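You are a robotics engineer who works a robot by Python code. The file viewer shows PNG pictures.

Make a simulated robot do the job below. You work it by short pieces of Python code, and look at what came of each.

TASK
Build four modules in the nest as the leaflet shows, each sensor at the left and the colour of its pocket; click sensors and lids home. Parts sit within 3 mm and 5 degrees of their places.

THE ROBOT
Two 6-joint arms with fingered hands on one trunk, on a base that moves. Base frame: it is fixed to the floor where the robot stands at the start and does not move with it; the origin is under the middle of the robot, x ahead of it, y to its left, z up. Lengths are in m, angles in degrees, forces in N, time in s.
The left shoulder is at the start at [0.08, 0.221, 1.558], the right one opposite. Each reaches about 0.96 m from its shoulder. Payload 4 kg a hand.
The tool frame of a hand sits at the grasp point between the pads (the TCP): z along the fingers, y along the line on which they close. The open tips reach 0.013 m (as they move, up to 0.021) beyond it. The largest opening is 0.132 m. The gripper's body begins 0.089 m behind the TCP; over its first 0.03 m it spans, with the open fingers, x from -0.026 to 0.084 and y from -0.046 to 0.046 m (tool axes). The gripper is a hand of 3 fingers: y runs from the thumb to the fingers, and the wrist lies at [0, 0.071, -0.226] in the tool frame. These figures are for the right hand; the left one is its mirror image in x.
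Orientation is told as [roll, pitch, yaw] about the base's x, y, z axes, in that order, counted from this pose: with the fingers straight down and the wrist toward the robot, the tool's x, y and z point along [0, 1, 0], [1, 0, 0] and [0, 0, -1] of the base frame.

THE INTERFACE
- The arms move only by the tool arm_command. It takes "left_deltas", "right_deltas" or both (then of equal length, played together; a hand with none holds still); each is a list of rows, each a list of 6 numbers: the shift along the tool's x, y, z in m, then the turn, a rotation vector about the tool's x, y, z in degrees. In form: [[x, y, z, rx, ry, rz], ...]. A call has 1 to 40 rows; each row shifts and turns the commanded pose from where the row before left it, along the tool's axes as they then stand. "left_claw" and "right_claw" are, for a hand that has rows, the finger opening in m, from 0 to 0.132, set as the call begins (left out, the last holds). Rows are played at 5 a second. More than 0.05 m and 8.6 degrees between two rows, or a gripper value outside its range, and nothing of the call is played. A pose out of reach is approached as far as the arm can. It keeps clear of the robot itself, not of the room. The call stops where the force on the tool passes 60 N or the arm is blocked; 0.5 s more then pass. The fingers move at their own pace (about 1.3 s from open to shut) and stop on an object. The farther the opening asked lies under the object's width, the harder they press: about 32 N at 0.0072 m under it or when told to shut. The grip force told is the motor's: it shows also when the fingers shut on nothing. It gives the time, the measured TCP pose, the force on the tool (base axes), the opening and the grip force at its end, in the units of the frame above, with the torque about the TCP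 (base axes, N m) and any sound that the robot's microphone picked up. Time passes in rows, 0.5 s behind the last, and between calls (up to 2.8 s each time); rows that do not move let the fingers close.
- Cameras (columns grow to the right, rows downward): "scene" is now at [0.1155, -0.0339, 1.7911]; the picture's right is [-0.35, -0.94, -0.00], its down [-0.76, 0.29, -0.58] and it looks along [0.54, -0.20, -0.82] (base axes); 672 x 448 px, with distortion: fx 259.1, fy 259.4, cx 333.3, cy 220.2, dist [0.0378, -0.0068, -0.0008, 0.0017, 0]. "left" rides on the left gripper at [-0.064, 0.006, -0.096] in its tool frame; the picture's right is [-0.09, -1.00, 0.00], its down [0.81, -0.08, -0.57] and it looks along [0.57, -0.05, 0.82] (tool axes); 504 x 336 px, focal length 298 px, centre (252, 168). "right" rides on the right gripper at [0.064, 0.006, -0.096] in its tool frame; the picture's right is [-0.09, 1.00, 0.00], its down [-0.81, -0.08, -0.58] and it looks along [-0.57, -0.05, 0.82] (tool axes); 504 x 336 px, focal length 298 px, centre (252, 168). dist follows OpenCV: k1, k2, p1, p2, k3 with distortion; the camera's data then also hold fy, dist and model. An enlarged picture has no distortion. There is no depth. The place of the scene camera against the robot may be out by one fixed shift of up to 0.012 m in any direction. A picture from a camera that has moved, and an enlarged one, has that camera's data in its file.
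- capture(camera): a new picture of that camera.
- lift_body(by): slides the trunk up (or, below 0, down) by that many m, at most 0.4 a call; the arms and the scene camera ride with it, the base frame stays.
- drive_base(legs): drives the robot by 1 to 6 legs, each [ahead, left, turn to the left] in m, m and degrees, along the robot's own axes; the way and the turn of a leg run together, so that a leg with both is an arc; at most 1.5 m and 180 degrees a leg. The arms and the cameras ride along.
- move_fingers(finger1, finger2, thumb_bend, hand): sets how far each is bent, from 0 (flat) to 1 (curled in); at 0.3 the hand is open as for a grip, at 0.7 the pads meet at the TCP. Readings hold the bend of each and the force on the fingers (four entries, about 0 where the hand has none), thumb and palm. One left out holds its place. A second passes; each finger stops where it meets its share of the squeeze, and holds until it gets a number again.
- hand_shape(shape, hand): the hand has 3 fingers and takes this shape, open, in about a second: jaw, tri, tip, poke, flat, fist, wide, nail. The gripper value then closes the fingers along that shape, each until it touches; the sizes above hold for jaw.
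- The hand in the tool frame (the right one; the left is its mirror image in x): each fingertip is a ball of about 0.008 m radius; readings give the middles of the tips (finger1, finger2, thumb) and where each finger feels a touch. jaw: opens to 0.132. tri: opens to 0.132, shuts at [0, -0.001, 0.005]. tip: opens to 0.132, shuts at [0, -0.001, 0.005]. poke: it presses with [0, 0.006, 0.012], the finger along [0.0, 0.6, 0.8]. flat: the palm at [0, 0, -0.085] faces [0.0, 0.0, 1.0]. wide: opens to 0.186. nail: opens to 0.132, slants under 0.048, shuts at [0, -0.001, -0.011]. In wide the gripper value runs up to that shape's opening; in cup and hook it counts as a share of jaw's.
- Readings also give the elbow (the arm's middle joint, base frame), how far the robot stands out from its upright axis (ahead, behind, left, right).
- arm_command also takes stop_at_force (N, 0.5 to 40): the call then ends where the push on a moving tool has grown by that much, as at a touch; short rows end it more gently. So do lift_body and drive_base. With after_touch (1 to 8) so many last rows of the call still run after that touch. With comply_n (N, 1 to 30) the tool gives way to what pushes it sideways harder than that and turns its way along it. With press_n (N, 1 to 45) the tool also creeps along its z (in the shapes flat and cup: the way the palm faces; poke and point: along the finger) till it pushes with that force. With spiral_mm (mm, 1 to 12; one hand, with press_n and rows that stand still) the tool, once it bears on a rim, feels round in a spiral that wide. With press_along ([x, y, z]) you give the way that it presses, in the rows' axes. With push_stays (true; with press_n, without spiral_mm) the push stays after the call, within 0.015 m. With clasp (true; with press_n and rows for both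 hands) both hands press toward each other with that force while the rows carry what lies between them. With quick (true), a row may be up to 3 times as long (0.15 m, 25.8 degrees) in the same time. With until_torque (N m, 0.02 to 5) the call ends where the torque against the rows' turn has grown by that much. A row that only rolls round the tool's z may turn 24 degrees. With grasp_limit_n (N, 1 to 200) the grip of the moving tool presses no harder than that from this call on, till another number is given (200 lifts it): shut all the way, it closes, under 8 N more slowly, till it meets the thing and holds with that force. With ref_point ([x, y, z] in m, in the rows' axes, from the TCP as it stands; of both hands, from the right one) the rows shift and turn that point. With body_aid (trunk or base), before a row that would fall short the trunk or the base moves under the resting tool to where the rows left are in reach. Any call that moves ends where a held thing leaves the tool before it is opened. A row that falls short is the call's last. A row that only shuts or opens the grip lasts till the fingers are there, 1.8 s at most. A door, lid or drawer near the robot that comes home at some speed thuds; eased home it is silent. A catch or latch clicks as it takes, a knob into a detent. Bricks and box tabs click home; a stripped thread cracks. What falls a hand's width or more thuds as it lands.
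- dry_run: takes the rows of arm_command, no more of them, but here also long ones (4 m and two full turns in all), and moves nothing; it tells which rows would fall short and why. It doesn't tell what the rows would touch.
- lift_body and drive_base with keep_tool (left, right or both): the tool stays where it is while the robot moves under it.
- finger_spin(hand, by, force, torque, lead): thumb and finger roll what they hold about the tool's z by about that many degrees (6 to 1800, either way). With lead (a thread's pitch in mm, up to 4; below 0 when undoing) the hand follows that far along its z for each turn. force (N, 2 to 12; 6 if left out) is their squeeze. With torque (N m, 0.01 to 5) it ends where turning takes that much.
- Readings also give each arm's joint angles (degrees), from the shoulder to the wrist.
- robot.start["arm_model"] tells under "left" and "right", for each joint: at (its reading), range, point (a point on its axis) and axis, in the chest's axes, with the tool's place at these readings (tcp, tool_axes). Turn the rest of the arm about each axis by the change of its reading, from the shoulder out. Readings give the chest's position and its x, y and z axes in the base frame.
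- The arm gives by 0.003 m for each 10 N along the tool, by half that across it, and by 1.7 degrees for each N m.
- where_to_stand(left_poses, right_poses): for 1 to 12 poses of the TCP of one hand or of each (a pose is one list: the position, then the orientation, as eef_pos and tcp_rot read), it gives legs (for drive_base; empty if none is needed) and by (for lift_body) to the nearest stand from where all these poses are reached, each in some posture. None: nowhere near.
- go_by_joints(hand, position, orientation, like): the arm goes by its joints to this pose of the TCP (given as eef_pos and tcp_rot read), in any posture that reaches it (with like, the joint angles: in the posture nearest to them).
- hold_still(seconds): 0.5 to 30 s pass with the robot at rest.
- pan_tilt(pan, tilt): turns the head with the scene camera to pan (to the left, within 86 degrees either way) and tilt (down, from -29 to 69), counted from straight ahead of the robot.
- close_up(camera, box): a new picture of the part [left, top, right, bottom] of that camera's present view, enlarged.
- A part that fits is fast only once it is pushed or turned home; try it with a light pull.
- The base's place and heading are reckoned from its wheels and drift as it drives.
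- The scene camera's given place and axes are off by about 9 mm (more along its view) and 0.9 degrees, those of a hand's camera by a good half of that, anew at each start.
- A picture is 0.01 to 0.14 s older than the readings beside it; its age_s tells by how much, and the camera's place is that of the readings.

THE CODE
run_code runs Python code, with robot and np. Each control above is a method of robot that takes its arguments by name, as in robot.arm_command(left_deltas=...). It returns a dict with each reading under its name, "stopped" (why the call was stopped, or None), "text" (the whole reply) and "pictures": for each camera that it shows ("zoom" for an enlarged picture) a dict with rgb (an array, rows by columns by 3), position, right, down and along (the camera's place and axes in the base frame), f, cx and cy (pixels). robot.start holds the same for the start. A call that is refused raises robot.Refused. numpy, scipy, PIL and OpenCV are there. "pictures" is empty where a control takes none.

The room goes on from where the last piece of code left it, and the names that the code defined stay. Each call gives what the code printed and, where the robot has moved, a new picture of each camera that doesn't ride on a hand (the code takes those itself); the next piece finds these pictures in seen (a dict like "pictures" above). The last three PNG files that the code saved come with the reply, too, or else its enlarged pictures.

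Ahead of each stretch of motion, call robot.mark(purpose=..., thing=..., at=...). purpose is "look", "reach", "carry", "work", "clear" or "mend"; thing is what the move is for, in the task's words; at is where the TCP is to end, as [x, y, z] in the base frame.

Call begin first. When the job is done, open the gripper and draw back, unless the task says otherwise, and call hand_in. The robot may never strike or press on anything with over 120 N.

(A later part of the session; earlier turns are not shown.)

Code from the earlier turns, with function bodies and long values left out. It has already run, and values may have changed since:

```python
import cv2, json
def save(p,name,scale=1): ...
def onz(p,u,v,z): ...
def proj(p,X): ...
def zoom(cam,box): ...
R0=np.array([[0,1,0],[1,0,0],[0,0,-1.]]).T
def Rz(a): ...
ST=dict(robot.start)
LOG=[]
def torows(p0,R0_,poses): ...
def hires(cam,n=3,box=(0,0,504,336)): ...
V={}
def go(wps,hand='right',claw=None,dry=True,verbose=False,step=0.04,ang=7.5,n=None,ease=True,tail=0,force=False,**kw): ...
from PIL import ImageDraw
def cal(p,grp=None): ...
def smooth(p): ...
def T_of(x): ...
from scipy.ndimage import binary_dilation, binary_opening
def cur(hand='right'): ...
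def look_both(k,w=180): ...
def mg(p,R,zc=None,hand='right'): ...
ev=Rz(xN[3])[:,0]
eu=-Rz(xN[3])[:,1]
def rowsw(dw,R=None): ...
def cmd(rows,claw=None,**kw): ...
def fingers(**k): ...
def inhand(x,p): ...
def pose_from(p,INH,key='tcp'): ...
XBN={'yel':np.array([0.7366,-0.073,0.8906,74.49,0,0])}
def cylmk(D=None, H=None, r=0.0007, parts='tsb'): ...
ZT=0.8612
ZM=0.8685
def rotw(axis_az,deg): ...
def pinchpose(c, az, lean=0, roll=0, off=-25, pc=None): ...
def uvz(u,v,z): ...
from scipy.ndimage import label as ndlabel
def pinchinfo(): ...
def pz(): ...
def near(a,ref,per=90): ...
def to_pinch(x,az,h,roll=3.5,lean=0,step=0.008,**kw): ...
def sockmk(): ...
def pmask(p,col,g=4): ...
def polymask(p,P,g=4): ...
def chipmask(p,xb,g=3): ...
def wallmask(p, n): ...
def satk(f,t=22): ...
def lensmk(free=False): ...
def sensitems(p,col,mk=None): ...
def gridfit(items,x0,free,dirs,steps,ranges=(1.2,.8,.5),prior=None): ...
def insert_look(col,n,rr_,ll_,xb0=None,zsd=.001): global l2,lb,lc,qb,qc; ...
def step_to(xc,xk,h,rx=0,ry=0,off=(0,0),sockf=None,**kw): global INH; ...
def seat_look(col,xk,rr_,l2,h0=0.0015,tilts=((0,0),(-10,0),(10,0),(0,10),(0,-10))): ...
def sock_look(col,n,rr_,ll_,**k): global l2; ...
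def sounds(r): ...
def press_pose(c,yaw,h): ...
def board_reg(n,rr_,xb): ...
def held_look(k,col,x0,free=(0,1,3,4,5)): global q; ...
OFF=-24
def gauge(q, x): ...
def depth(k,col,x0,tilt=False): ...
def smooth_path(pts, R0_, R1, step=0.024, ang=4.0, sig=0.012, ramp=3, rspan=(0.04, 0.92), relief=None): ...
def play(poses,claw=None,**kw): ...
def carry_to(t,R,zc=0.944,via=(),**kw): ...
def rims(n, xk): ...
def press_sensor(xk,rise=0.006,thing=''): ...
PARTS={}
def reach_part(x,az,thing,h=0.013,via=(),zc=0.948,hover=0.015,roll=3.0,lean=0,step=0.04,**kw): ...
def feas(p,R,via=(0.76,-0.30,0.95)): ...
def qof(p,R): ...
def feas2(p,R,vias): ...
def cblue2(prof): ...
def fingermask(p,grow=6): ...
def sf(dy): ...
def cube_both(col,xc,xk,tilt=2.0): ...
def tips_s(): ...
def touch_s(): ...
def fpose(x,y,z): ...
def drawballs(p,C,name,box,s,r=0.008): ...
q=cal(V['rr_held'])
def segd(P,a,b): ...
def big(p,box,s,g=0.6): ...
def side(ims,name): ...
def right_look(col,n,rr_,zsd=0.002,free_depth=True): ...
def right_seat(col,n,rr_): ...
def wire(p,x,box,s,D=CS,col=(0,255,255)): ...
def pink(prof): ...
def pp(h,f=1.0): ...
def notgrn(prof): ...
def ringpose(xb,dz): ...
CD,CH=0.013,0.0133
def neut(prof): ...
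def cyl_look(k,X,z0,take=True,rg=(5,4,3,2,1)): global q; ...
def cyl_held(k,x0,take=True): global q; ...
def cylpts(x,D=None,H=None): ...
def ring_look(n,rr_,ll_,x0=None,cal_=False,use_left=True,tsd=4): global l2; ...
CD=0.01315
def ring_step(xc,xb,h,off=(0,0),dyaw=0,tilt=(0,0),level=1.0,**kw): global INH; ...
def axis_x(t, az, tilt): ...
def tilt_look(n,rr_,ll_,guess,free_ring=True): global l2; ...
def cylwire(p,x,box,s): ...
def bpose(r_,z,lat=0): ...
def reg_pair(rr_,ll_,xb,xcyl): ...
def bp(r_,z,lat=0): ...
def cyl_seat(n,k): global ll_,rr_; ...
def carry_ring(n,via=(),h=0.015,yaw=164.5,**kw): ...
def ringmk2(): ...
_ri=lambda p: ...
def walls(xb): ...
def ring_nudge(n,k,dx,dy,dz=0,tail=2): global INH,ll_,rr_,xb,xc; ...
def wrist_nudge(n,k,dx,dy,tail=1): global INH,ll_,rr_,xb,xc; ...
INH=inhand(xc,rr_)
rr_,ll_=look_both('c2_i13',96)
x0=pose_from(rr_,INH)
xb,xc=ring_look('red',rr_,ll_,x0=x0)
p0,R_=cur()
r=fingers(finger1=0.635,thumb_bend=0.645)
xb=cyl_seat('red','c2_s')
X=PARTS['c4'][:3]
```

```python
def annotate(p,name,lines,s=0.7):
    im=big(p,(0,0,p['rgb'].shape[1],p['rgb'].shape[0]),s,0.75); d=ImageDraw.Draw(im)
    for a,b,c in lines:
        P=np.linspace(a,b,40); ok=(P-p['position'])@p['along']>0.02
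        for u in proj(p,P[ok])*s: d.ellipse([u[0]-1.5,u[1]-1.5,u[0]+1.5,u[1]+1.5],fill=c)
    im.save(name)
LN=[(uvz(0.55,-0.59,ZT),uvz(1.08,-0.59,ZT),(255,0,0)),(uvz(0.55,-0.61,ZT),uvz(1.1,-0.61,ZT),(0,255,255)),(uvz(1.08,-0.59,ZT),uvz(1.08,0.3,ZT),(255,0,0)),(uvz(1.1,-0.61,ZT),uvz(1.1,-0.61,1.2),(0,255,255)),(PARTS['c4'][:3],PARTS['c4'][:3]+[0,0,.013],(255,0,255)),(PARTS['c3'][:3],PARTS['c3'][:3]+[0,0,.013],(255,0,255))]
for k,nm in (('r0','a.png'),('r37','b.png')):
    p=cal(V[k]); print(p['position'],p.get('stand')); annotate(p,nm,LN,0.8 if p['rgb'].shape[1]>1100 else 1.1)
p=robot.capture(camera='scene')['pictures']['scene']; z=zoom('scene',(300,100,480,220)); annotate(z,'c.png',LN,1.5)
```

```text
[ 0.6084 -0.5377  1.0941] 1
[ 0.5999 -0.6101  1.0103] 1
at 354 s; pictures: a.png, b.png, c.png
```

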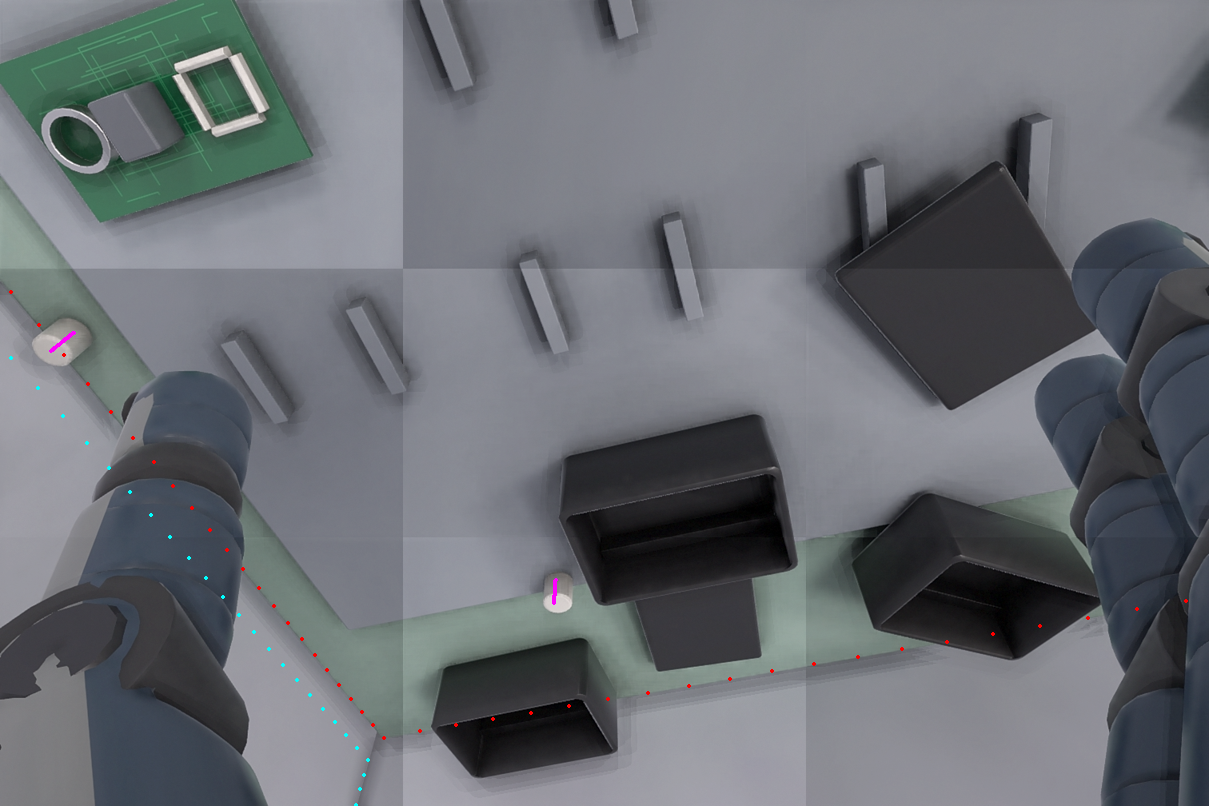

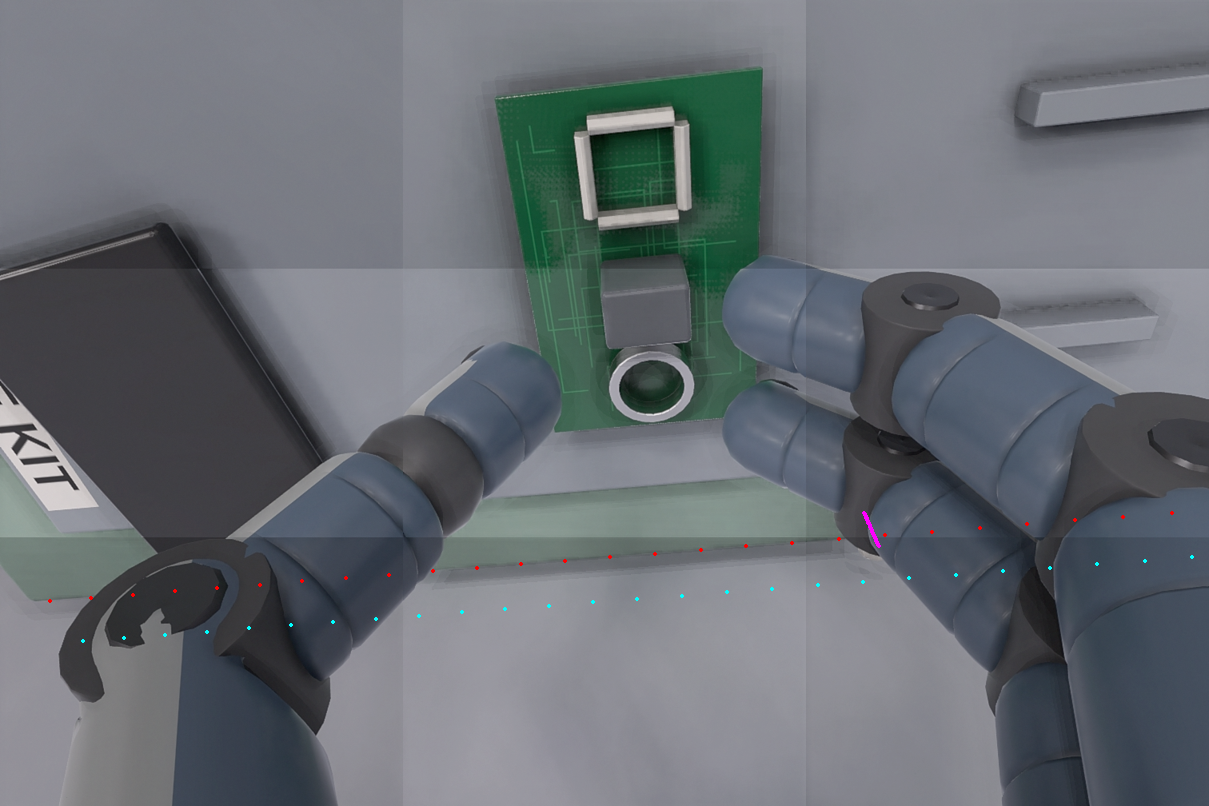

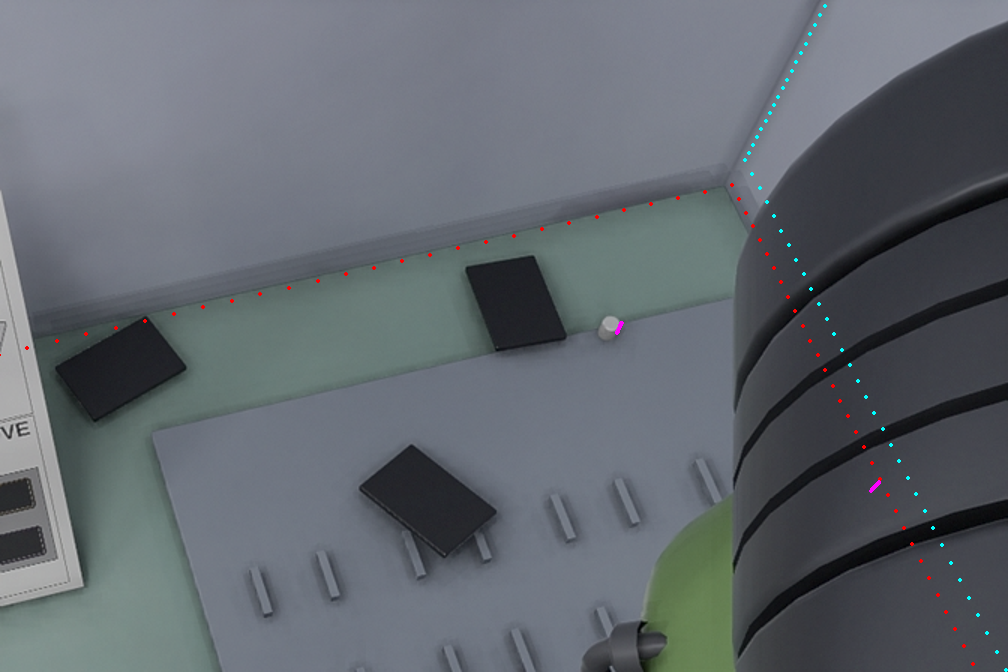

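```python
xs=PARTS['c3'].copy()
r=reach_part(xs,128,'white cylinder',via=[(0.71,-0.20),(0.765,-0.47)],hover=0.02,grasp_limit_n=30); print(r and r['stopped'])
if r:
    V['rc3_h']=hires('right',3); save(V['rc3_h'],'b.png',0.7); xs=cyl_look('c3_h',xs,ZM,take=False)
```

```text
rows 21 ik ((np.float64(34.2), 6, 15), array([  49.,   26.,    0.,   48.,  -28.,  -45., -134.]))
t 359.1 stopped None | pos [0.8237, -0.6915, 0.9015] rot [0.8, -3.1, 104.0] F [0.4, -1.0, 0.2] open 0.0246 grip 0.0 q [48.8, 25.2, 0.0, 48.8, -27.2, -44.8, -134.2]
  extra {"right joints allow a turn about the tool's z of": [40.0, -20.0]}
  tips [[0.0119, 0.0185, 0.005], [-0.0118, 0.1016, -0.0116], [0.0006, -0.0192, 0.0055]] ff [0.1, 0.0, 0.0, 0.0, 0.0, 0.1]
None
  best 35
   n 48/48 med|e| 0.66px in1px 0.69 px/mm 6.8
   sd [0.26 0.21]
   n 47/48 med|e| 0.33px in1px 1.00 px/mm 6.8
   sd [0.11 0.08]
[ 0.8169 -0.6881  0.8685  0.      0.      0.    ] pinch centre (along,across,up) [-1.6  1.  29. ] by size [-1.7  0.6 28.2]
at 359 s; pictures: scene, b.png, a.png
```

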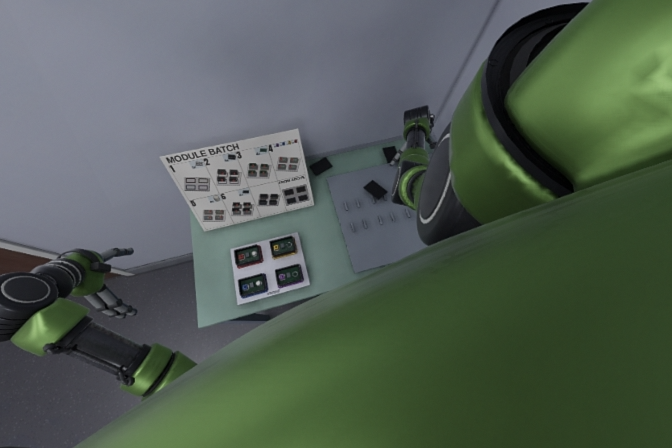

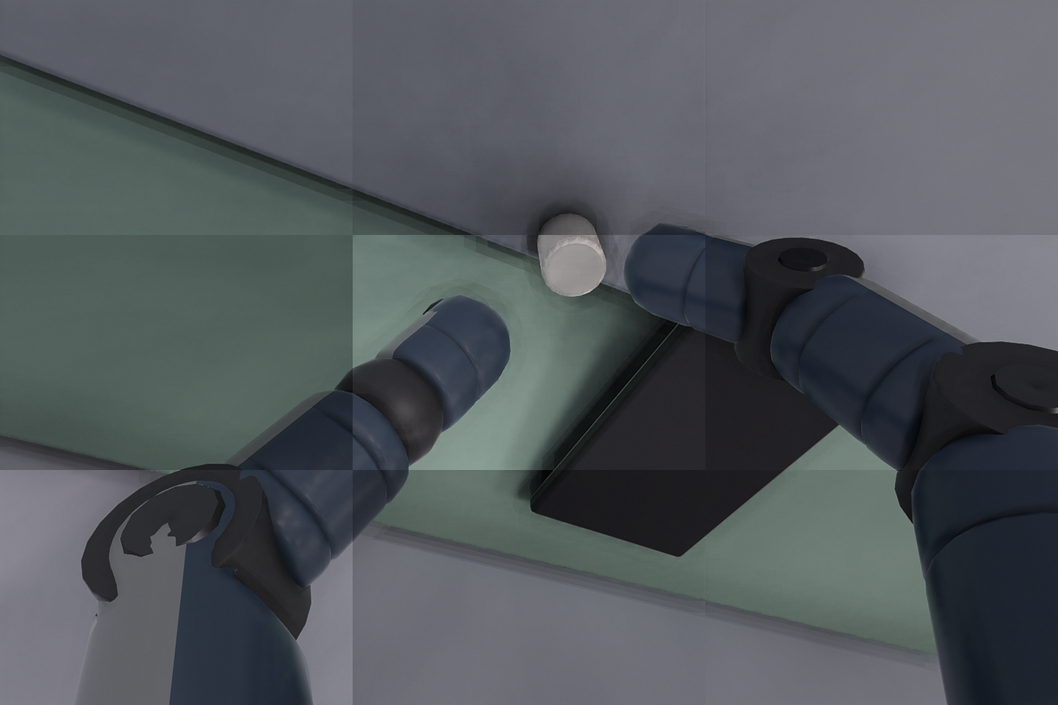

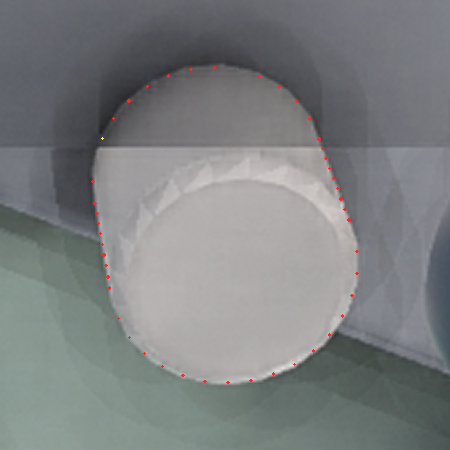

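```python
Rp=Rz(128)
for uv,z in (((683,322),ZM+.008),((531,505),ZT+.008),((680,556),ZT+.008),((835,430),ZM+.005)):
    X=onz(q,uv[0]/.7,uv[1]/.7,z); print(X.round(4),np.round((X-xs[:3])@Rp*1000,1),round(X@eu,4),round(X@ev,4))
```

```text
[ 0.8295 -0.66    0.8765] [ 14.4 -27.3   8. ] 0.9751 -0.4157
[ 0.8991 -0.6839  0.8692] [-47.3 -67.4   0.7] 1.0486 -0.4203
[ 0.9186 -0.6329  0.8692] [ -19.1 -114.1    0.7] 1.0537 -0.3659
[ 0.8595 -0.6079  0.8735] [ 36.9 -82.9   5. ] 0.9901 -0.3576
at 359 s; pictures: none, as the robot has not moved
```

```python
pG,RG=pinchpose(np.r_[xs[:2],xs[2]+0.0134],128,0,3.0,off=OFF)
robot.mark(purpose='reach',thing='white cylinder',at=[float(a) for a in pG])
xs_=xs.copy(); xs_[:3]+=Rp@np.array([0,-0.0004,0])
r=to_pinch(xs_,128,0.0134,roll=3.0,grasp_limit_n=5); print(r and r['stopped'])
xs=cyl_look('c3_d',xs,ZM)
```

```text
right rows 2 ik (np.float64(39.7), 6, 0) [  48.   28.    0.   42.  -30.  -41. -130.]
t 360.0 stopped None | pos [0.8245, -0.6876, 0.8845] rot [1.2, -2.8, 104.0] F [-1.2, -0.4, -0.2] open 0.0246 grip 0.1 q [48.3, 26.6, 0.0, 43.6, -30.0, -41.9, -130.8]
  extra {"right joints allow a turn about the tool's z of": [30.0, -20.0]}
  err mm [-0.4  1.4 -0.5] deg [0.09 0.07 0.  ]
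None
  best 40
   n 48/48 med|e| 0.56px in1px 0.73 px/mm 7.7
   sd [0.25 0.19]
   n 48/48 med|e| 0.27px in1px 1.00 px/mm 7.7
   sd [0.1  0.07]
[ 0.8155 -0.6875  0.8685  0.      0.      0.    ] pinch centre (along,across,up) [ 0.1 -1.7 12.9] by size [ 0.1 -1.8 12.7]
at 360 s; pictures: scene, a.png
```

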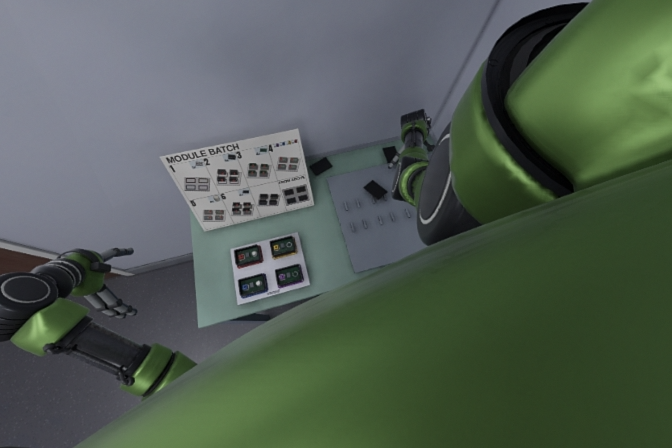

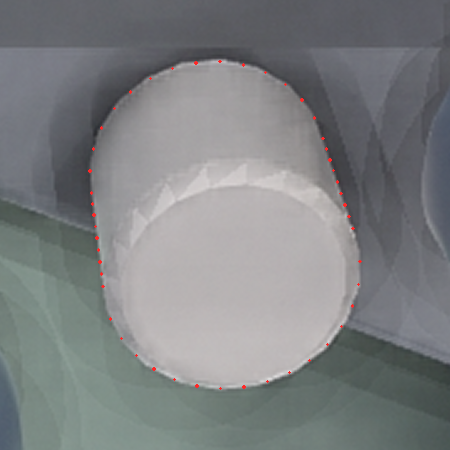

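```python
r=cmd(rowsw([Rp@np.array([0,0.0012,0.0005])]))
xs=cyl_look('c3_d2',xs,ZM)
r=fingers(finger1=0.715,thumb_bend=0.695); pinchinfo()
x0=xs.copy(); x0[3]=128-90
x=cyl_held('c3_held',x0)
```

```text
t 360.4 stopped None | pos [0.8235, -0.6887, 0.8868] rot [1.1, -2.7, 104.1] F [-1.1, 1.0, 0.3] open 0.0246 grip 0.1 q [48.4, 26.4, 0.0, 44.0, -29.9, -41.9, -131.1]
  extra {"right joints allow a turn about the tool's z of": [30.0, -20.0]}
  tips [[0.0119, 0.0185, 0.005], [-0.0118, 0.1016, -0.0116], [0.0006, -0.0192, 0.0055]] ff [0.0, 0.0, 0.0, 0.0, 0.0, 0.0]
  best 38
   n 48/48 med|e| 0.68px in1px 0.67 px/mm 7.6
   sd [0.26 0.2 ]
   n 48/48 med|e| 0.22px in1px 1.00 px/mm 7.6
   sd [0.1  0.07]
[ 0.8158 -0.6885  0.8685  0.      0.      0.    ] pinch centre (along,across,up) [ 0.2 -0.8 13.3] by size [ 0.2 -0.8 13.3]
t 361.7 stopped None | pos [0.8233, -0.6887, 0.8867] rot [1.2, -2.7, 104.1] F [0.0, 0.3, 0.2] open 0.0117 grip 1.7 q [48.4, 26.4, 0.0, 44.1, -29.8, -42.0, -131.1]
  extra {'left_mean force': [-0.02, 0.01, 0.06], 'right_mean force': [0.13, -0.02, -0.04], 'right_touch': [[0.0095, 0.0061, 0.0063], None, [0.0027, -0.0051, 0.005]]}
  tips [[0.0123, 0.0129, 0.006], [-0.0118, 0.1016, -0.0116], [0.0007, -0.0111, 0.0038]] bend [0.67, 0.03, 0.69] ff [2.3, 0.1, 0.0, 0.0, 2.2, 0.0]
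D 26.7 ff 2.3,2.2 contacts below the tips 0.9 0.7
  best 23
   n 31/48 med|e| 0.86px in1px 0.65 px/mm 7.6
   sd [0.3  0.25]
  best 31
   n 30/48 med|e| 0.20px in1px 1.00 px/mm 7.6
   sd [0.21 0.16 1.71 1.64]
[ 0.8161 -0.6894  0.8685 38.      1.7296  1.2929] pinch centre [ 1.  -0.9 13.2] by size [ 0.9 -1.2 12.4] [1.2 0. ] tips [[13.4, 0.7, 13.1], [-13.3, -0.1, 13.9]]
at 362 s; pictures: scene, a.png
```

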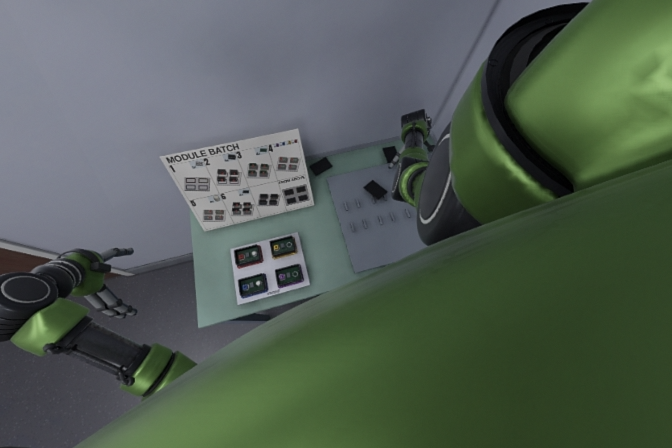

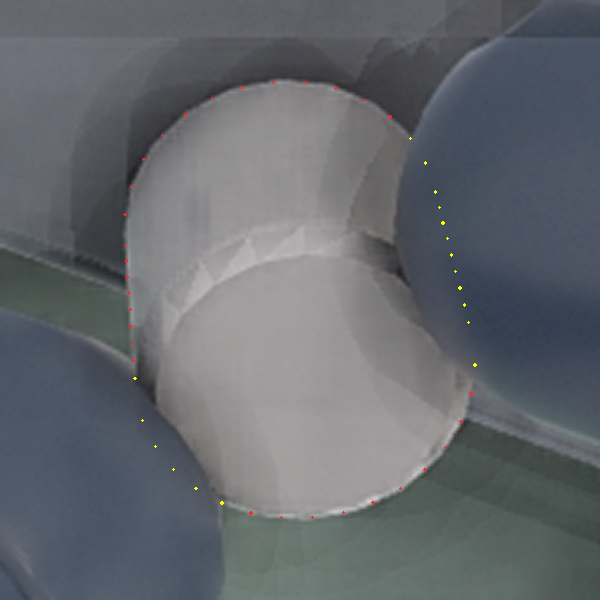

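```python
xh=np.r_[x[:4],0,0]; INH=inhand(xh,q)
r=carry_ring('yel',via=[(0.765,-0.47),(0.725,-0.25)],yaw=162,rspan=(0.15,0.92),step=0.026)
if r and not r['stopped']:
    rr_,ll_=look_both('c3_i1',96); xb,xc=ring_look('yel',rr_,ll_); save(ll_,'b.png'); walls(xb)
```

```text
target [ 0.7362 -0.0887  0.922 ] [  1.2  -2.7 162. ] 45(j5,el96)
rows 29 ik ((np.float64(31.9), 6, 11), array([ -37.,  -10.,    0.,   96.,  -34.,  -70., -114.]))
t 364.2 stopped stopped in row 11 (right hand): the held thing left the tool; the commanded pose is now the measured one | pos [0.7858, -0.5453, 0.944] rot [1.6, -2.3, 110.4] F [0.3, -0.1, 0.2] open 0.0084 grip 0.0 q [37.6, 1.2, 0.0, 88.7, -25.5, -61.1, -137.7]
  extra {"right joints allow a turn about the tool's z of": [100.0, -20.0], 'stopped in row 11 (right hand)': 'the held thing left the tool; the commanded pose is now the measured one'}
  tips [[0.0113, 0.0099, 0.0045], [-0.0118, 0.1016, -0.0116], [-0.0009, -0.0104, 0.0038]] ff [0.0, 0.1, 0.1, 0.0, 0.0, 0.0]
stopped in row 11 (right hand): the held thing left the tool; the commanded pose is now the measured one
D 23.7 ff 0.0,0.0
at 364 s; pictures: scene
```

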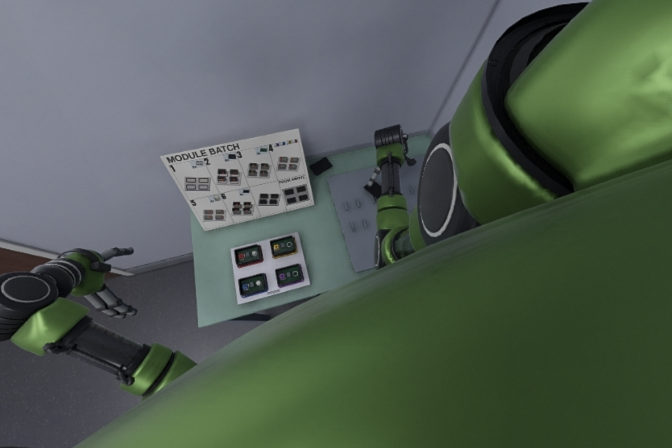

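```python
print(sounds(r))
V['rc3_lost']=hires('right',3); save(V['rc3_lost'],'a.png',0.7)
z=hires('scene',2,(300,110,480,230)) if False else zoom('scene',(300,110,480,290)); save(z,'b.png')
V['lc3_lost']=hires('left',2); save(V['lc3_lost'],'c.png')
```

```text
[]
at 364 s; pictures: a.png, b.png, c.png
```

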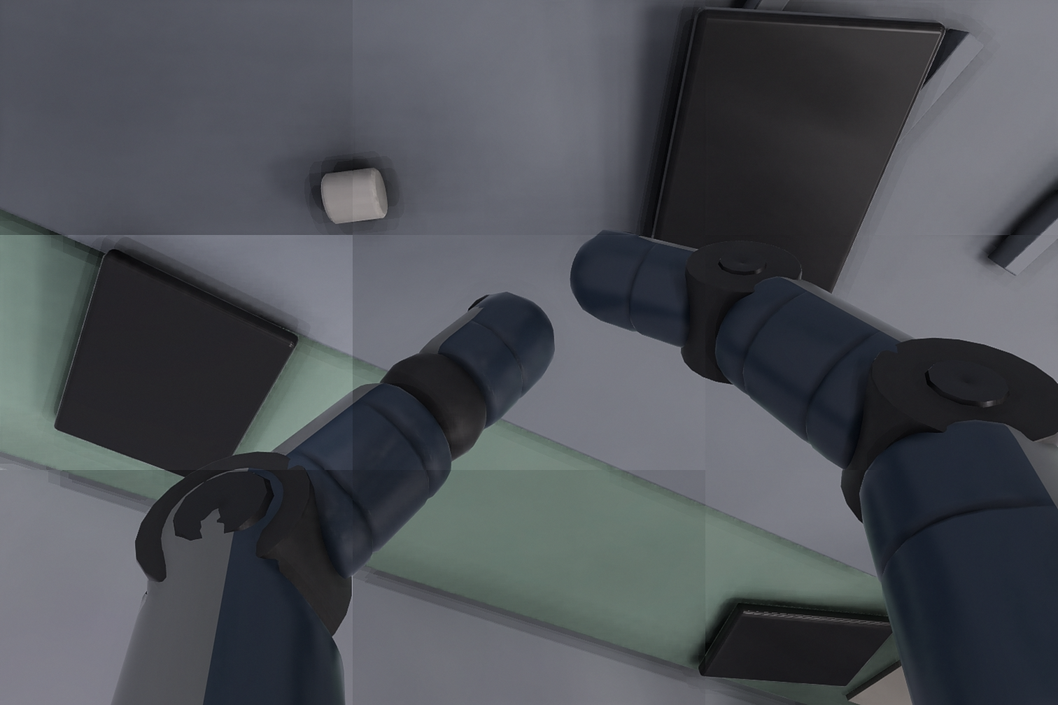

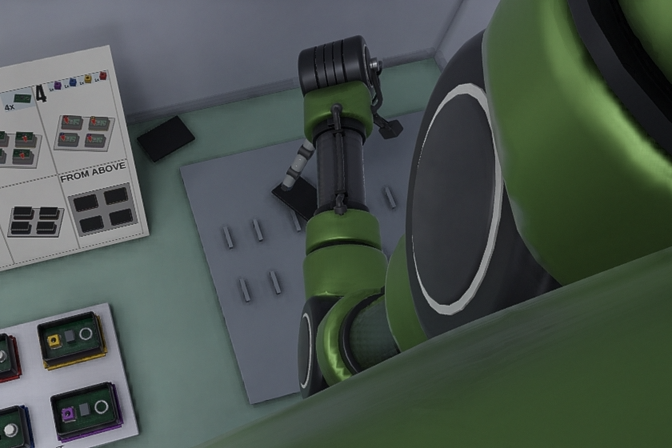

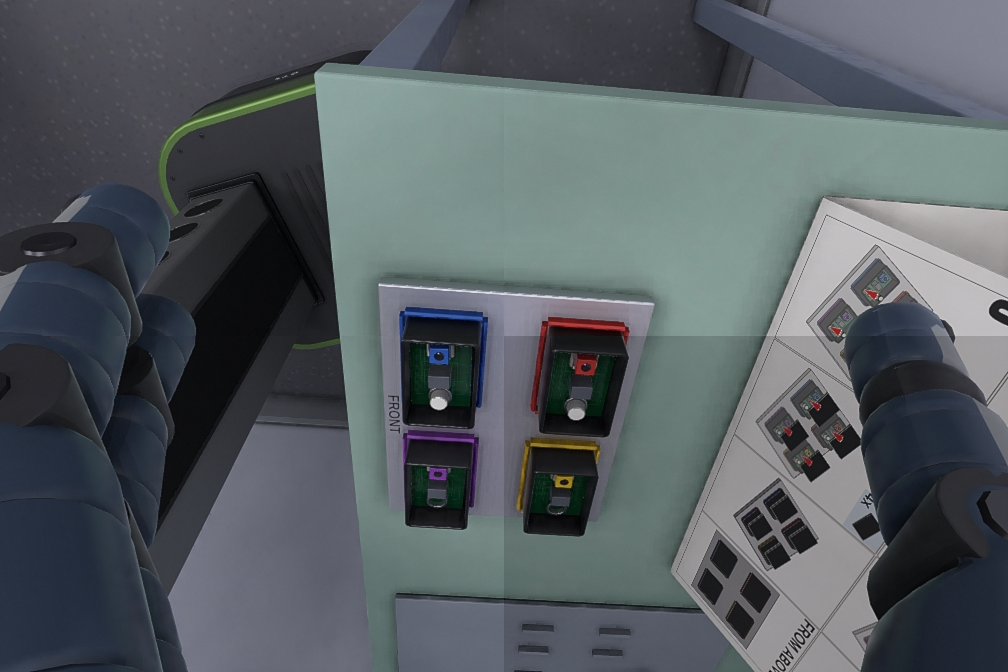

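```python
for L in LOG:
    if 152<L['time_s']<192: print(round(L['time_s'],1),np.round(L['right_eef_pos'],4),L['right_tcp_rot'],L.get('right_bend'),L.get('right_finger forces'))
q=cal(V['rc3_lost']); X=onz(q,354/.7,196/.7,ZM+.0065); print(X)
z=zoom('right',(140,72,200,112)); save(z,'b.png',2)
```

```text
152.6 [0.666  0.0745 0.9507] [0.8, -2.0, -13.3] [0.64, 0.55, 0.64] [0.0, 0.0, 0.0, 0.0, 0.0, 0.0]
158.2 [ 0.6932 -0.264   0.9069] [19.9, 9.1, 128.7] [0.64, 0.14, 0.64] [0.0, 0.0, 0.1, 0.1, 0.0, 0.1]
160.3 [ 0.6942 -0.2717  0.881 ] [14.6, 2.0, 125.3] [0.64, 0.11, 0.64] [0.0, 0.0, 0.0, 0.1, 0.4, 0.1]
161.4 [ 0.6944 -0.2674  0.878 ] [14.5, 2.0, 125.3] [0.64, 0.11, 0.64] [0.0, 0.1, 0.0, 0.0, 0.0, 0.0]
163.5 [ 0.6955 -0.2685  0.8776] [14.5, 2.0, 125.3] [0.65, 0.14, 0.69] [1.6, 0.1, 0.0, 0.0, 2.3, 0.0]
166.3 [ 0.7381 -0.2469  0.8881] [-44.1, -25.7, 135.2] [0.65, 0.14, 0.69] [1.6, 0.0, 0.0, 0.0, 1.6, 0.0]
167.1 [ 0.7383 -0.2461  0.8805] [-44.1, -25.7, 135.1] [0.65, 0.14, 0.69] [1.6, 0.0, 0.0, 0.0, 1.6, 0.0]
168.5 [ 0.7382 -0.2461  0.8804] [-44.0, -25.6, 135.1] [0.61, 0.14, 0.65] [0.0, 0.0, 0.0, 0.1, 0.5, 0.0]
171.0 [ 0.7427 -0.2394  0.885 ] [1.4, -3.0, 113.8] [0.62, 0.14, 0.65] [0.0, 0.0, 0.0, 0.0, 0.0, 0.0]
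171.9 [ 0.7403 -0.2426  0.8801] [1.7, -3.1, 118.0] [0.62, 0.14, 0.65] [0.0, 0.0, 0.0, 0.0, 0.0, 0.1]
173.3 [ 0.7399 -0.2427  0.8797] [1.7, -3.1, 118.0] [0.64, 0.14, 0.69] [0.5, 0.0, 0.0, 0.0, 0.5, 0.0]
174.4 [ 0.74   -0.2427  0.8797] [1.7, -3.1, 118.0] [0.63, 0.14, 0.67] [0.0, 0.0, 0.0, 0.0, 0.0, 0.0]
175.2 [ 0.7391 -0.2435  0.8813] [1.7, -3.1, 118.0] [0.62, 0.14, 0.67] [0.0, 0.0, 0.0, 0.1, 0.0, 0.0]
176.7 [ 0.7394 -0.2424  0.8817] [1.7, -3.1, 118.0] [0.65, 0.14, 0.7] [0.9, 0.0, 0.0, 0.1, 0.5, 0.1]
177.9 [ 0.7397 -0.2434  0.893 ] [1.7, -3.1, 118.0] [0.67, 0.14, 0.69] [1.1, 0.0, 0.1, 0.0, 1.1, 0.0]
179.0 [ 0.7403 -0.2351  0.9136] [1.7, -3.1, 117.9] [0.67, 0.14, 0.69] [1.1, 0.1, 0.0, 0.0, 1.1, 0.0]
181.2 [ 0.7459 -0.0911  0.9494] [0.7, -2.6, 136.6] [0.68, 0.14, 0.69] [0.0, 0.0, 0.0, 0.1, 0.0, 0.1]
183.9 [ 0.7359 -0.0741  0.9172] [-0.2, -6.5, 73.9] [0.65, 0.65, 0.64] [0.1, 0.0, 0.0, 0.0, 0.1, 0.0]
185.6 [ 0.7349 -0.0742  0.9092] [0.2, -3.4, 72.5] [0.65, 0.65, 0.64] [0.0, 0.1, 0.0, 0.0, 0.0, 0.1]
186.5 [ 0.7353 -0.0742  0.9093] [0.2, -3.3, 72.4] [0.67, 0.67, 0.67] [2.3, 1.7, 0.0, 0.0, 5.5, 0.0]
187.4 [ 0.7337 -0.0727  0.9102] [0.1, -3.4, 72.3] [0.68, 0.68, 0.67] [2.2, 1.3, 0.0, 0.0, 3.2, 0.1]
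189.5 [ 0.7334 -0.0755  0.9445] [0.5, -11.6, 72.4] [0.68, 0.68, 0.67] [2.1, 1.3, 0.0, 0.1, 3.2, 0.1]
191.9 [ 0.7246 -0.1973  0.8972] [1.9, -24.5, 72.2] [0.68, 0.68, 0.67] [2.0, 1.1, 0.1, 0.1, 3.2, 0.1]
[ 0.7944 -0.5954  0.875 ]
at 364 s; pictures: b.png
```

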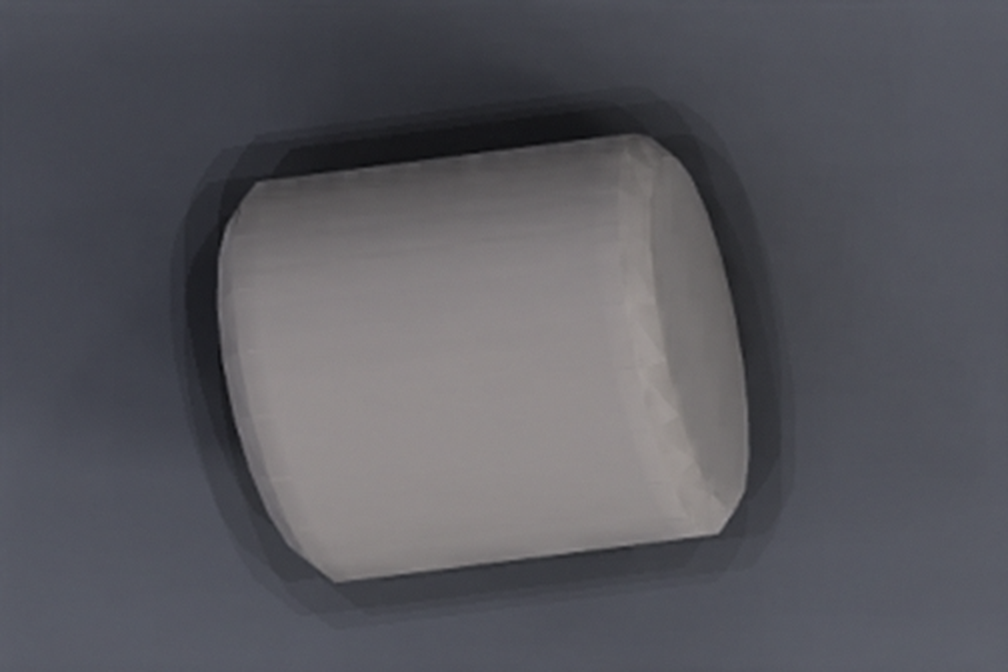

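```python
def lying(c,az,th=0): # middle c, top end toward az
    x=axis_x(np.zeros(3),az,90-th); R=T_of(x)[1]; x[:3]=c-R[:,2]*CH/2; return x
def lyingmk():
    def mk(x,cam):
        conv=lambda x: lying(x[:3],x[3])
        f=cylmk(CD,CH,r=0.001)(conv(x),cam); return lambda x: f(conv(x))
    return mk
def cyl_sil(c,az,cam,th=0):
    x=lying(c,az,th); t,R=T_of(x); a=np.linspace(0,2*np.pi,48,endpoint=False)
    return t+np.vstack([np.c_[r_*np.cos(a),r_*np.sin(a),0*a+z] for r_,z in ((CD/2-.0009,0),(CD/2,.0009),(CD/2,CH-.0009),(CD/2-.0009,CH))])@R.T
from scipy.optimize import least_squares
def fit_lying(p,c0,az0):
    u,v=proj(p,c0)[0]; a=smooth(p); rad_=0.014*p['f']/((c0-p['position'])@p['along']); yy,xx=np.mgrid[:a.shape[0],:a.shape[1]]
    m=((a[...,0]-a[...,2])>-1)&(a[...,0]>45)&((xx-u)**2+(yy-v)**2<rad_**2); m=binary_opening(m,iterations=2); L,n=ndlabel(m); m=L==np.argmax(np.bincount(L.ravel())[1:])+1
    pts=np.c_[xx[m],yy[m]]+0.5; ang=np.linspace(0,2*np.pi,72,endpoint=False); D=np.c_[np.cos(ang),np.sin(ang)]; sup=(pts@D.T).max(0)+0.4
    f=lambda x:(proj(p,cyl_sil(np.r_[x[:2],c0[2]],x[2],None))@D.T).max(0)-sup
    s=least_squares(f,np.r_[c0[:2],az0],x_scale=[1e-3,1e-3,1],loss='soft_l1'); print(s.x,np.abs(s.fun).mean())
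    box=np.array([u-90,v-90,u+90,v+90]).astype(int); im=big(p,box,4); d=ImageDraw.Draw(im); H=cv2.convexHull(((proj(p,cyl_sil(np.r_[s.x[:2],c0[2]],s.x[2],None))-box[:2])*4).astype(np.float32))[:,0]
    d.line([tuple(h) for h in H]+[tuple(H[0])],fill=(255,0,0)); im.save('a.png'); return np.r_[s.x[:2],c0[2]],s.x[2]
cL,azL=fit_lying(q,X,110)
print([ (round(L['time_s'],1),L['right_bend'],L['right_fingertips']) for L in LOG if L.get('right_bend') and 0.25<L['right_bend'][2]<0.56][:14])
```

```text
[  0.7944  -0.5949 112.2045] 1.1274722206528311
[(5.7, [0.3, 0.3, 0.3], [[0.0116, 0.0742, 0.0053], [-0.0115, 0.074, 0.0049], [-0.0002, -0.0752, 0.0038]]), (9.0, [0.3, 0.3, 0.3], [[0.0116, 0.0742, 0.0053], [-0.0115, 0.074, 0.0049], [-0.0002, -0.0752, 0.0038]]), (10.1, [0.3, 0.3, 0.3], [[0.0116, 0.0742, 0.0053], [-0.0115, 0.074, 0.0049], [-0.0002, -0.0752, 0.0038]]), (12.6, [0.4, 0.4, 0.39], [[0.0119, 0.0571, 0.0051], [-0.0124, 0.0578, 0.0054], [0.0, -0.059, 0.0049]]), (14.3, [0.45, 0.45, 0.44], [[0.0118, 0.0498, 0.0049], [-0.0116, 0.05, 0.0043], [-0.0005, -0.0517, 0.0046]]), (15.5, [0.55, 0.55, 0.54], [[0.0114, 0.0327, 0.0054], [-0.0121, 0.0326, 0.0055], [-0.0003, -0.0323, 0.0029]]), (18.1, [0.55, 0.55, 0.54], [[0.0114, 0.0327, 0.0054], [-0.0121, 0.0326, 0.0055], [-0.0006, -0.0348, 0.0038]]), (20.6, [0.55, 0.55, 0.54], [[0.0114, 0.0327, 0.0054], [-0.0121, 0.0326, 0.0055], [-0.0006, -0.0348, 0.0038]]), (21.8, [0.46, 0.46, 0.47], [[0.0127, 0.0469, 0.0058], [-0.0122, 0.0468, 0.0043], [0.0, -0.0489, 0.0044]]), (25.2, [0.44, 0.45, 0.45], [[0.012, 0.0502, 0.0058], [-0.0118, 0.0497, 0.0057], [0.0007, -0.0515, 0.004]]), (26.7, [0.44, 0.45, 0.45], [[0.012, 0.0502, 0.0058], [-0.0118, 0.0497, 0.0057], [0.0007, -0.0515, 0.004]]), (28.1, [0.54, 0.54, 0.55], [[0.0118, 0.0343, 0.0055], [-0.0122, 0.0342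, 0.0044], [0.0002, -0.0325, 0.0025]]), (31.9, [0.54, 0.54, 0.55], [[0.0118, 0.0343, 0.0055], [-0.0122, 0.0342, 0.0044], [0.0002, -0.0325, 0.0025]]), (33.6, [0.54, 0.54, 0.55], [[0.0118, 0.0343, 0.0055], [-0.0122, 0.0342, 0.0044], [-0.0001, -0.0314, 0.0028]])]
at 364 s; pictures: a.png
```

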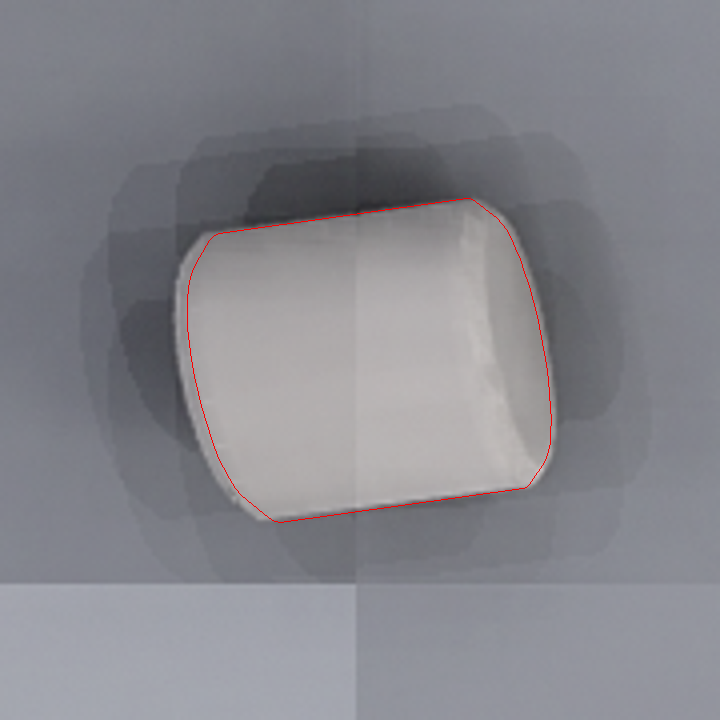

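```python
dL=Rz(azL)[:,0]; piv=np.r_[cL[:2],ZM]-dL*0.0059
Rm=rotw(azL-90,3.0)@Rz(azL)@R0; TH=np.array([0,-0.070,0.0043])
def tpose(s,z,lat=0): return piv+dL*s/1000+Rz(azL)[:,1]*lat/1000+[0,0,z/1000]-Rm@TH,Rm
pG,_=tpose(2,31); print(pG,mg(pG,Rm),mg(*tpose(-16,20)))
robot.mark(purpose='mend',thing='white cylinder',at=[float(a) for a in pG])
p0,R_=cur()
r=cmd(torows(p0,R_,[(p0+(pG-p0)*[0.3,0.3,0.1],R_)]),grasp_limit_n=30)
r=fingers(finger1=0.03,thumb_bend=0.33); TH=np.array(ST['right_fingertips'][2])*[0,1,1]
r=go([tpose(2,31)],step=0.015); print(r and r['stopped'])
V['rc3_m1']=hires('right',3); q=cal(V['rc3_m1']); save(q,'b.png',0.7)
```

```text
[ 0.7695 -0.534   0.9075] 35(j6,el85) 34(j6,el80)
t 365.0 stopped None | pos [0.7818, -0.5426, 0.939] rot [1.5, -2.2, 110.6] F [0.6, -0.6, -0.2] open 0.0084 grip 0.2 q [37.5, 0.3, 0.0, 89.0, -25.7, -60.4, -137.2]
  extra {"right joints allow a turn about the tool's z of": [100.0, -20.0]}
  tips [[0.0113, 0.0099, 0.0045], [-0.0118, 0.1016, -0.0116], [-0.0009, -0.0104, 0.0038]] ff [0.1, 0.1, 0.1, 0.0, 0.0, 0.0]
t 366.5 stopped None | pos [0.7812, -0.5435, 0.9396] rot [1.4, -2.3, 110.6] F [0.6, 0.3, 0.0] open 0.1431 grip 0.1 q [37.6, 0.3, 0.0, 89.1, -25.6, -60.5, -137.4]
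  extra {'left_mean force': [-0.26, -0.06, 0.1], 'right_mean force': [0.05, -0.07, -0.11]}
  tips [[0.0126, 0.0877, -0.0031], [-0.0118, 0.1016, -0.0116], [0.0003, -0.0696, 0.0041]] bend [0.18, 0.03, 0.33] ff [0.0, 0.1, 0.0, 0.0, 0.0, 0.0]
right rows 5 ik (np.float64(34.5), 6, 4) [  39.   -1.    0.   84.  -24.  -54. -138.]
t 368.0 stopped None | pos [0.7711, -0.5351, 0.9076] rot [0.0, -2.8, 112.1] F [-0.1, -0.9, 0.0] open 0.1569 grip 0.0 q [38.8, -1.3, 0.0, 85.2, -24.2, -54.1, -137.4]
  extra {"right joints allow a turn about the tool's z of": [120.0, -20.0]}
  err mm [ 2.2 -0.3 -0.4] deg [-0.05 -0.12 -0.1 ]
None
at 368 s; pictures: scene, b.png
```

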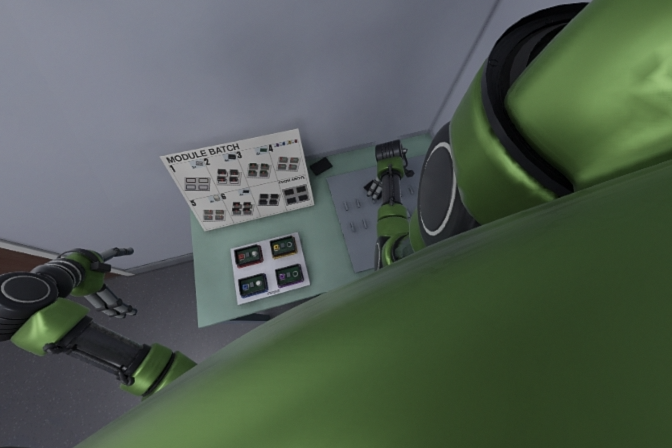

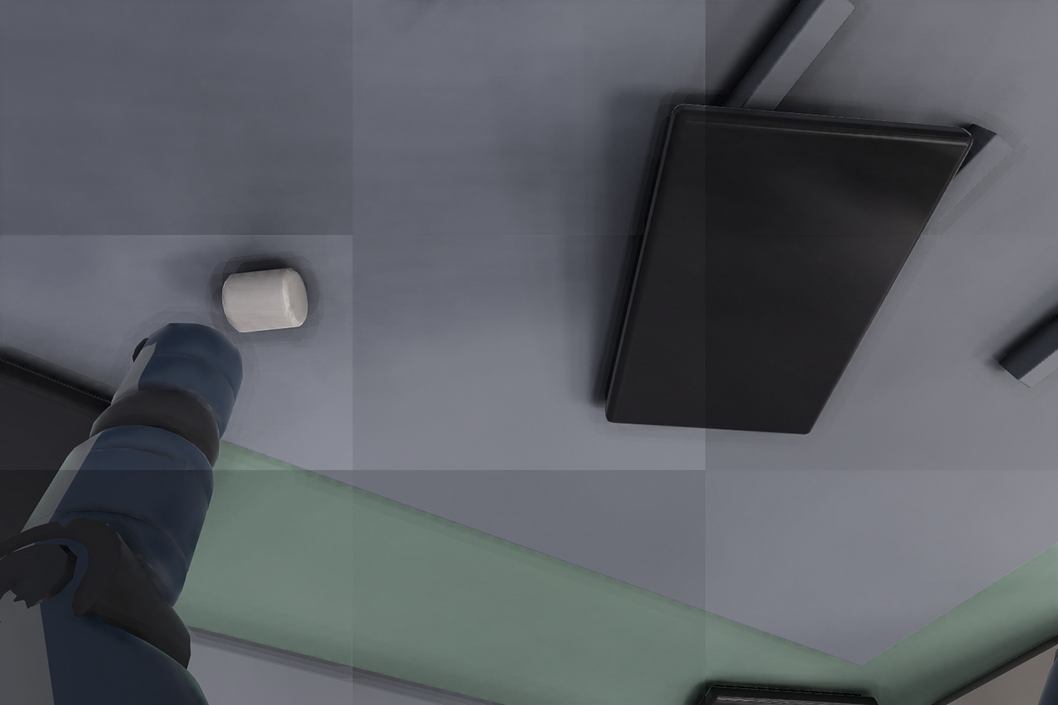

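```python
LH,CHM=0.0140,0.0011
def cyl_sil(c,az,cam=None,th=0):
    R=T_of(lying(c,az,th))[1]; a=np.linspace(0,2*np.pi,48,endpoint=False)
    return c+np.vstack([np.c_[r_*np.cos(a),r_*np.sin(a),0*a+z-LH/2] for r_,z in ((CD/2-CHM,0),(CD/2,CHM),(CD/2,LH-CHM),(CD/2-CHM,LH))])@R.T
cL,azL=fit_lying(q,cL,azL); dL=Rz(azL)[:,0]; piv=np.r_[cL[:2],ZM]-dL*0.0059
p_,R_=q['tcp']; print(ST['right_fingertips']); Bt=p_+R_@np.array([0,-0.0696,0.0041]); print('thumb',np.round((Bt-piv)@Rz(azL)*1000,1))
im=big(q,(100,340,500,740),2.2); d=ImageDraw.Draw(im); box=np.array([100,340])
def circ_(c,r,col):
    v=c-q['position']; v/=np.linalg.norm(v); a=np.cross(v,[0,0,1.]); a/=np.linalg.norm(a); b=np.cross(v,a); t=np.linspace(0,2*np.pi,50)
    for u in (proj(q,c+r*(np.cos(t)[:,None]*a+np.sin(t)[:,None]*b))-box)*2.2: d.ellipse([u[0]-1,u[1]-1,u[0]+1,u[1]+1],fill=col)
circ_(Bt,.008,(255,0,0))
for ph,col in ((0,(255,255,0)),(20,(0,255,0)),(40,(0,255,255))):
    e=R_@np.array([0,-np.sin(np.radians(ph)),-np.cos(np.radians(ph))]); uv=(proj(q,np.array([Bt,Bt+e*0.02]))-box)*2.2; d.line([tuple(u) for u in uv],fill=col)
im.save('b.png')
```

```text
[  0.7954  -0.5932 111.7527] 0.6408144501290205
[[0.0118, 0.101, -0.011], [-0.0118, 0.1016, -0.0116], [0.0003, -0.0696, 0.0041]]
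thumb [-0.3 -0.3 30.7]
at 368 s; pictures: a.png, b.png
```

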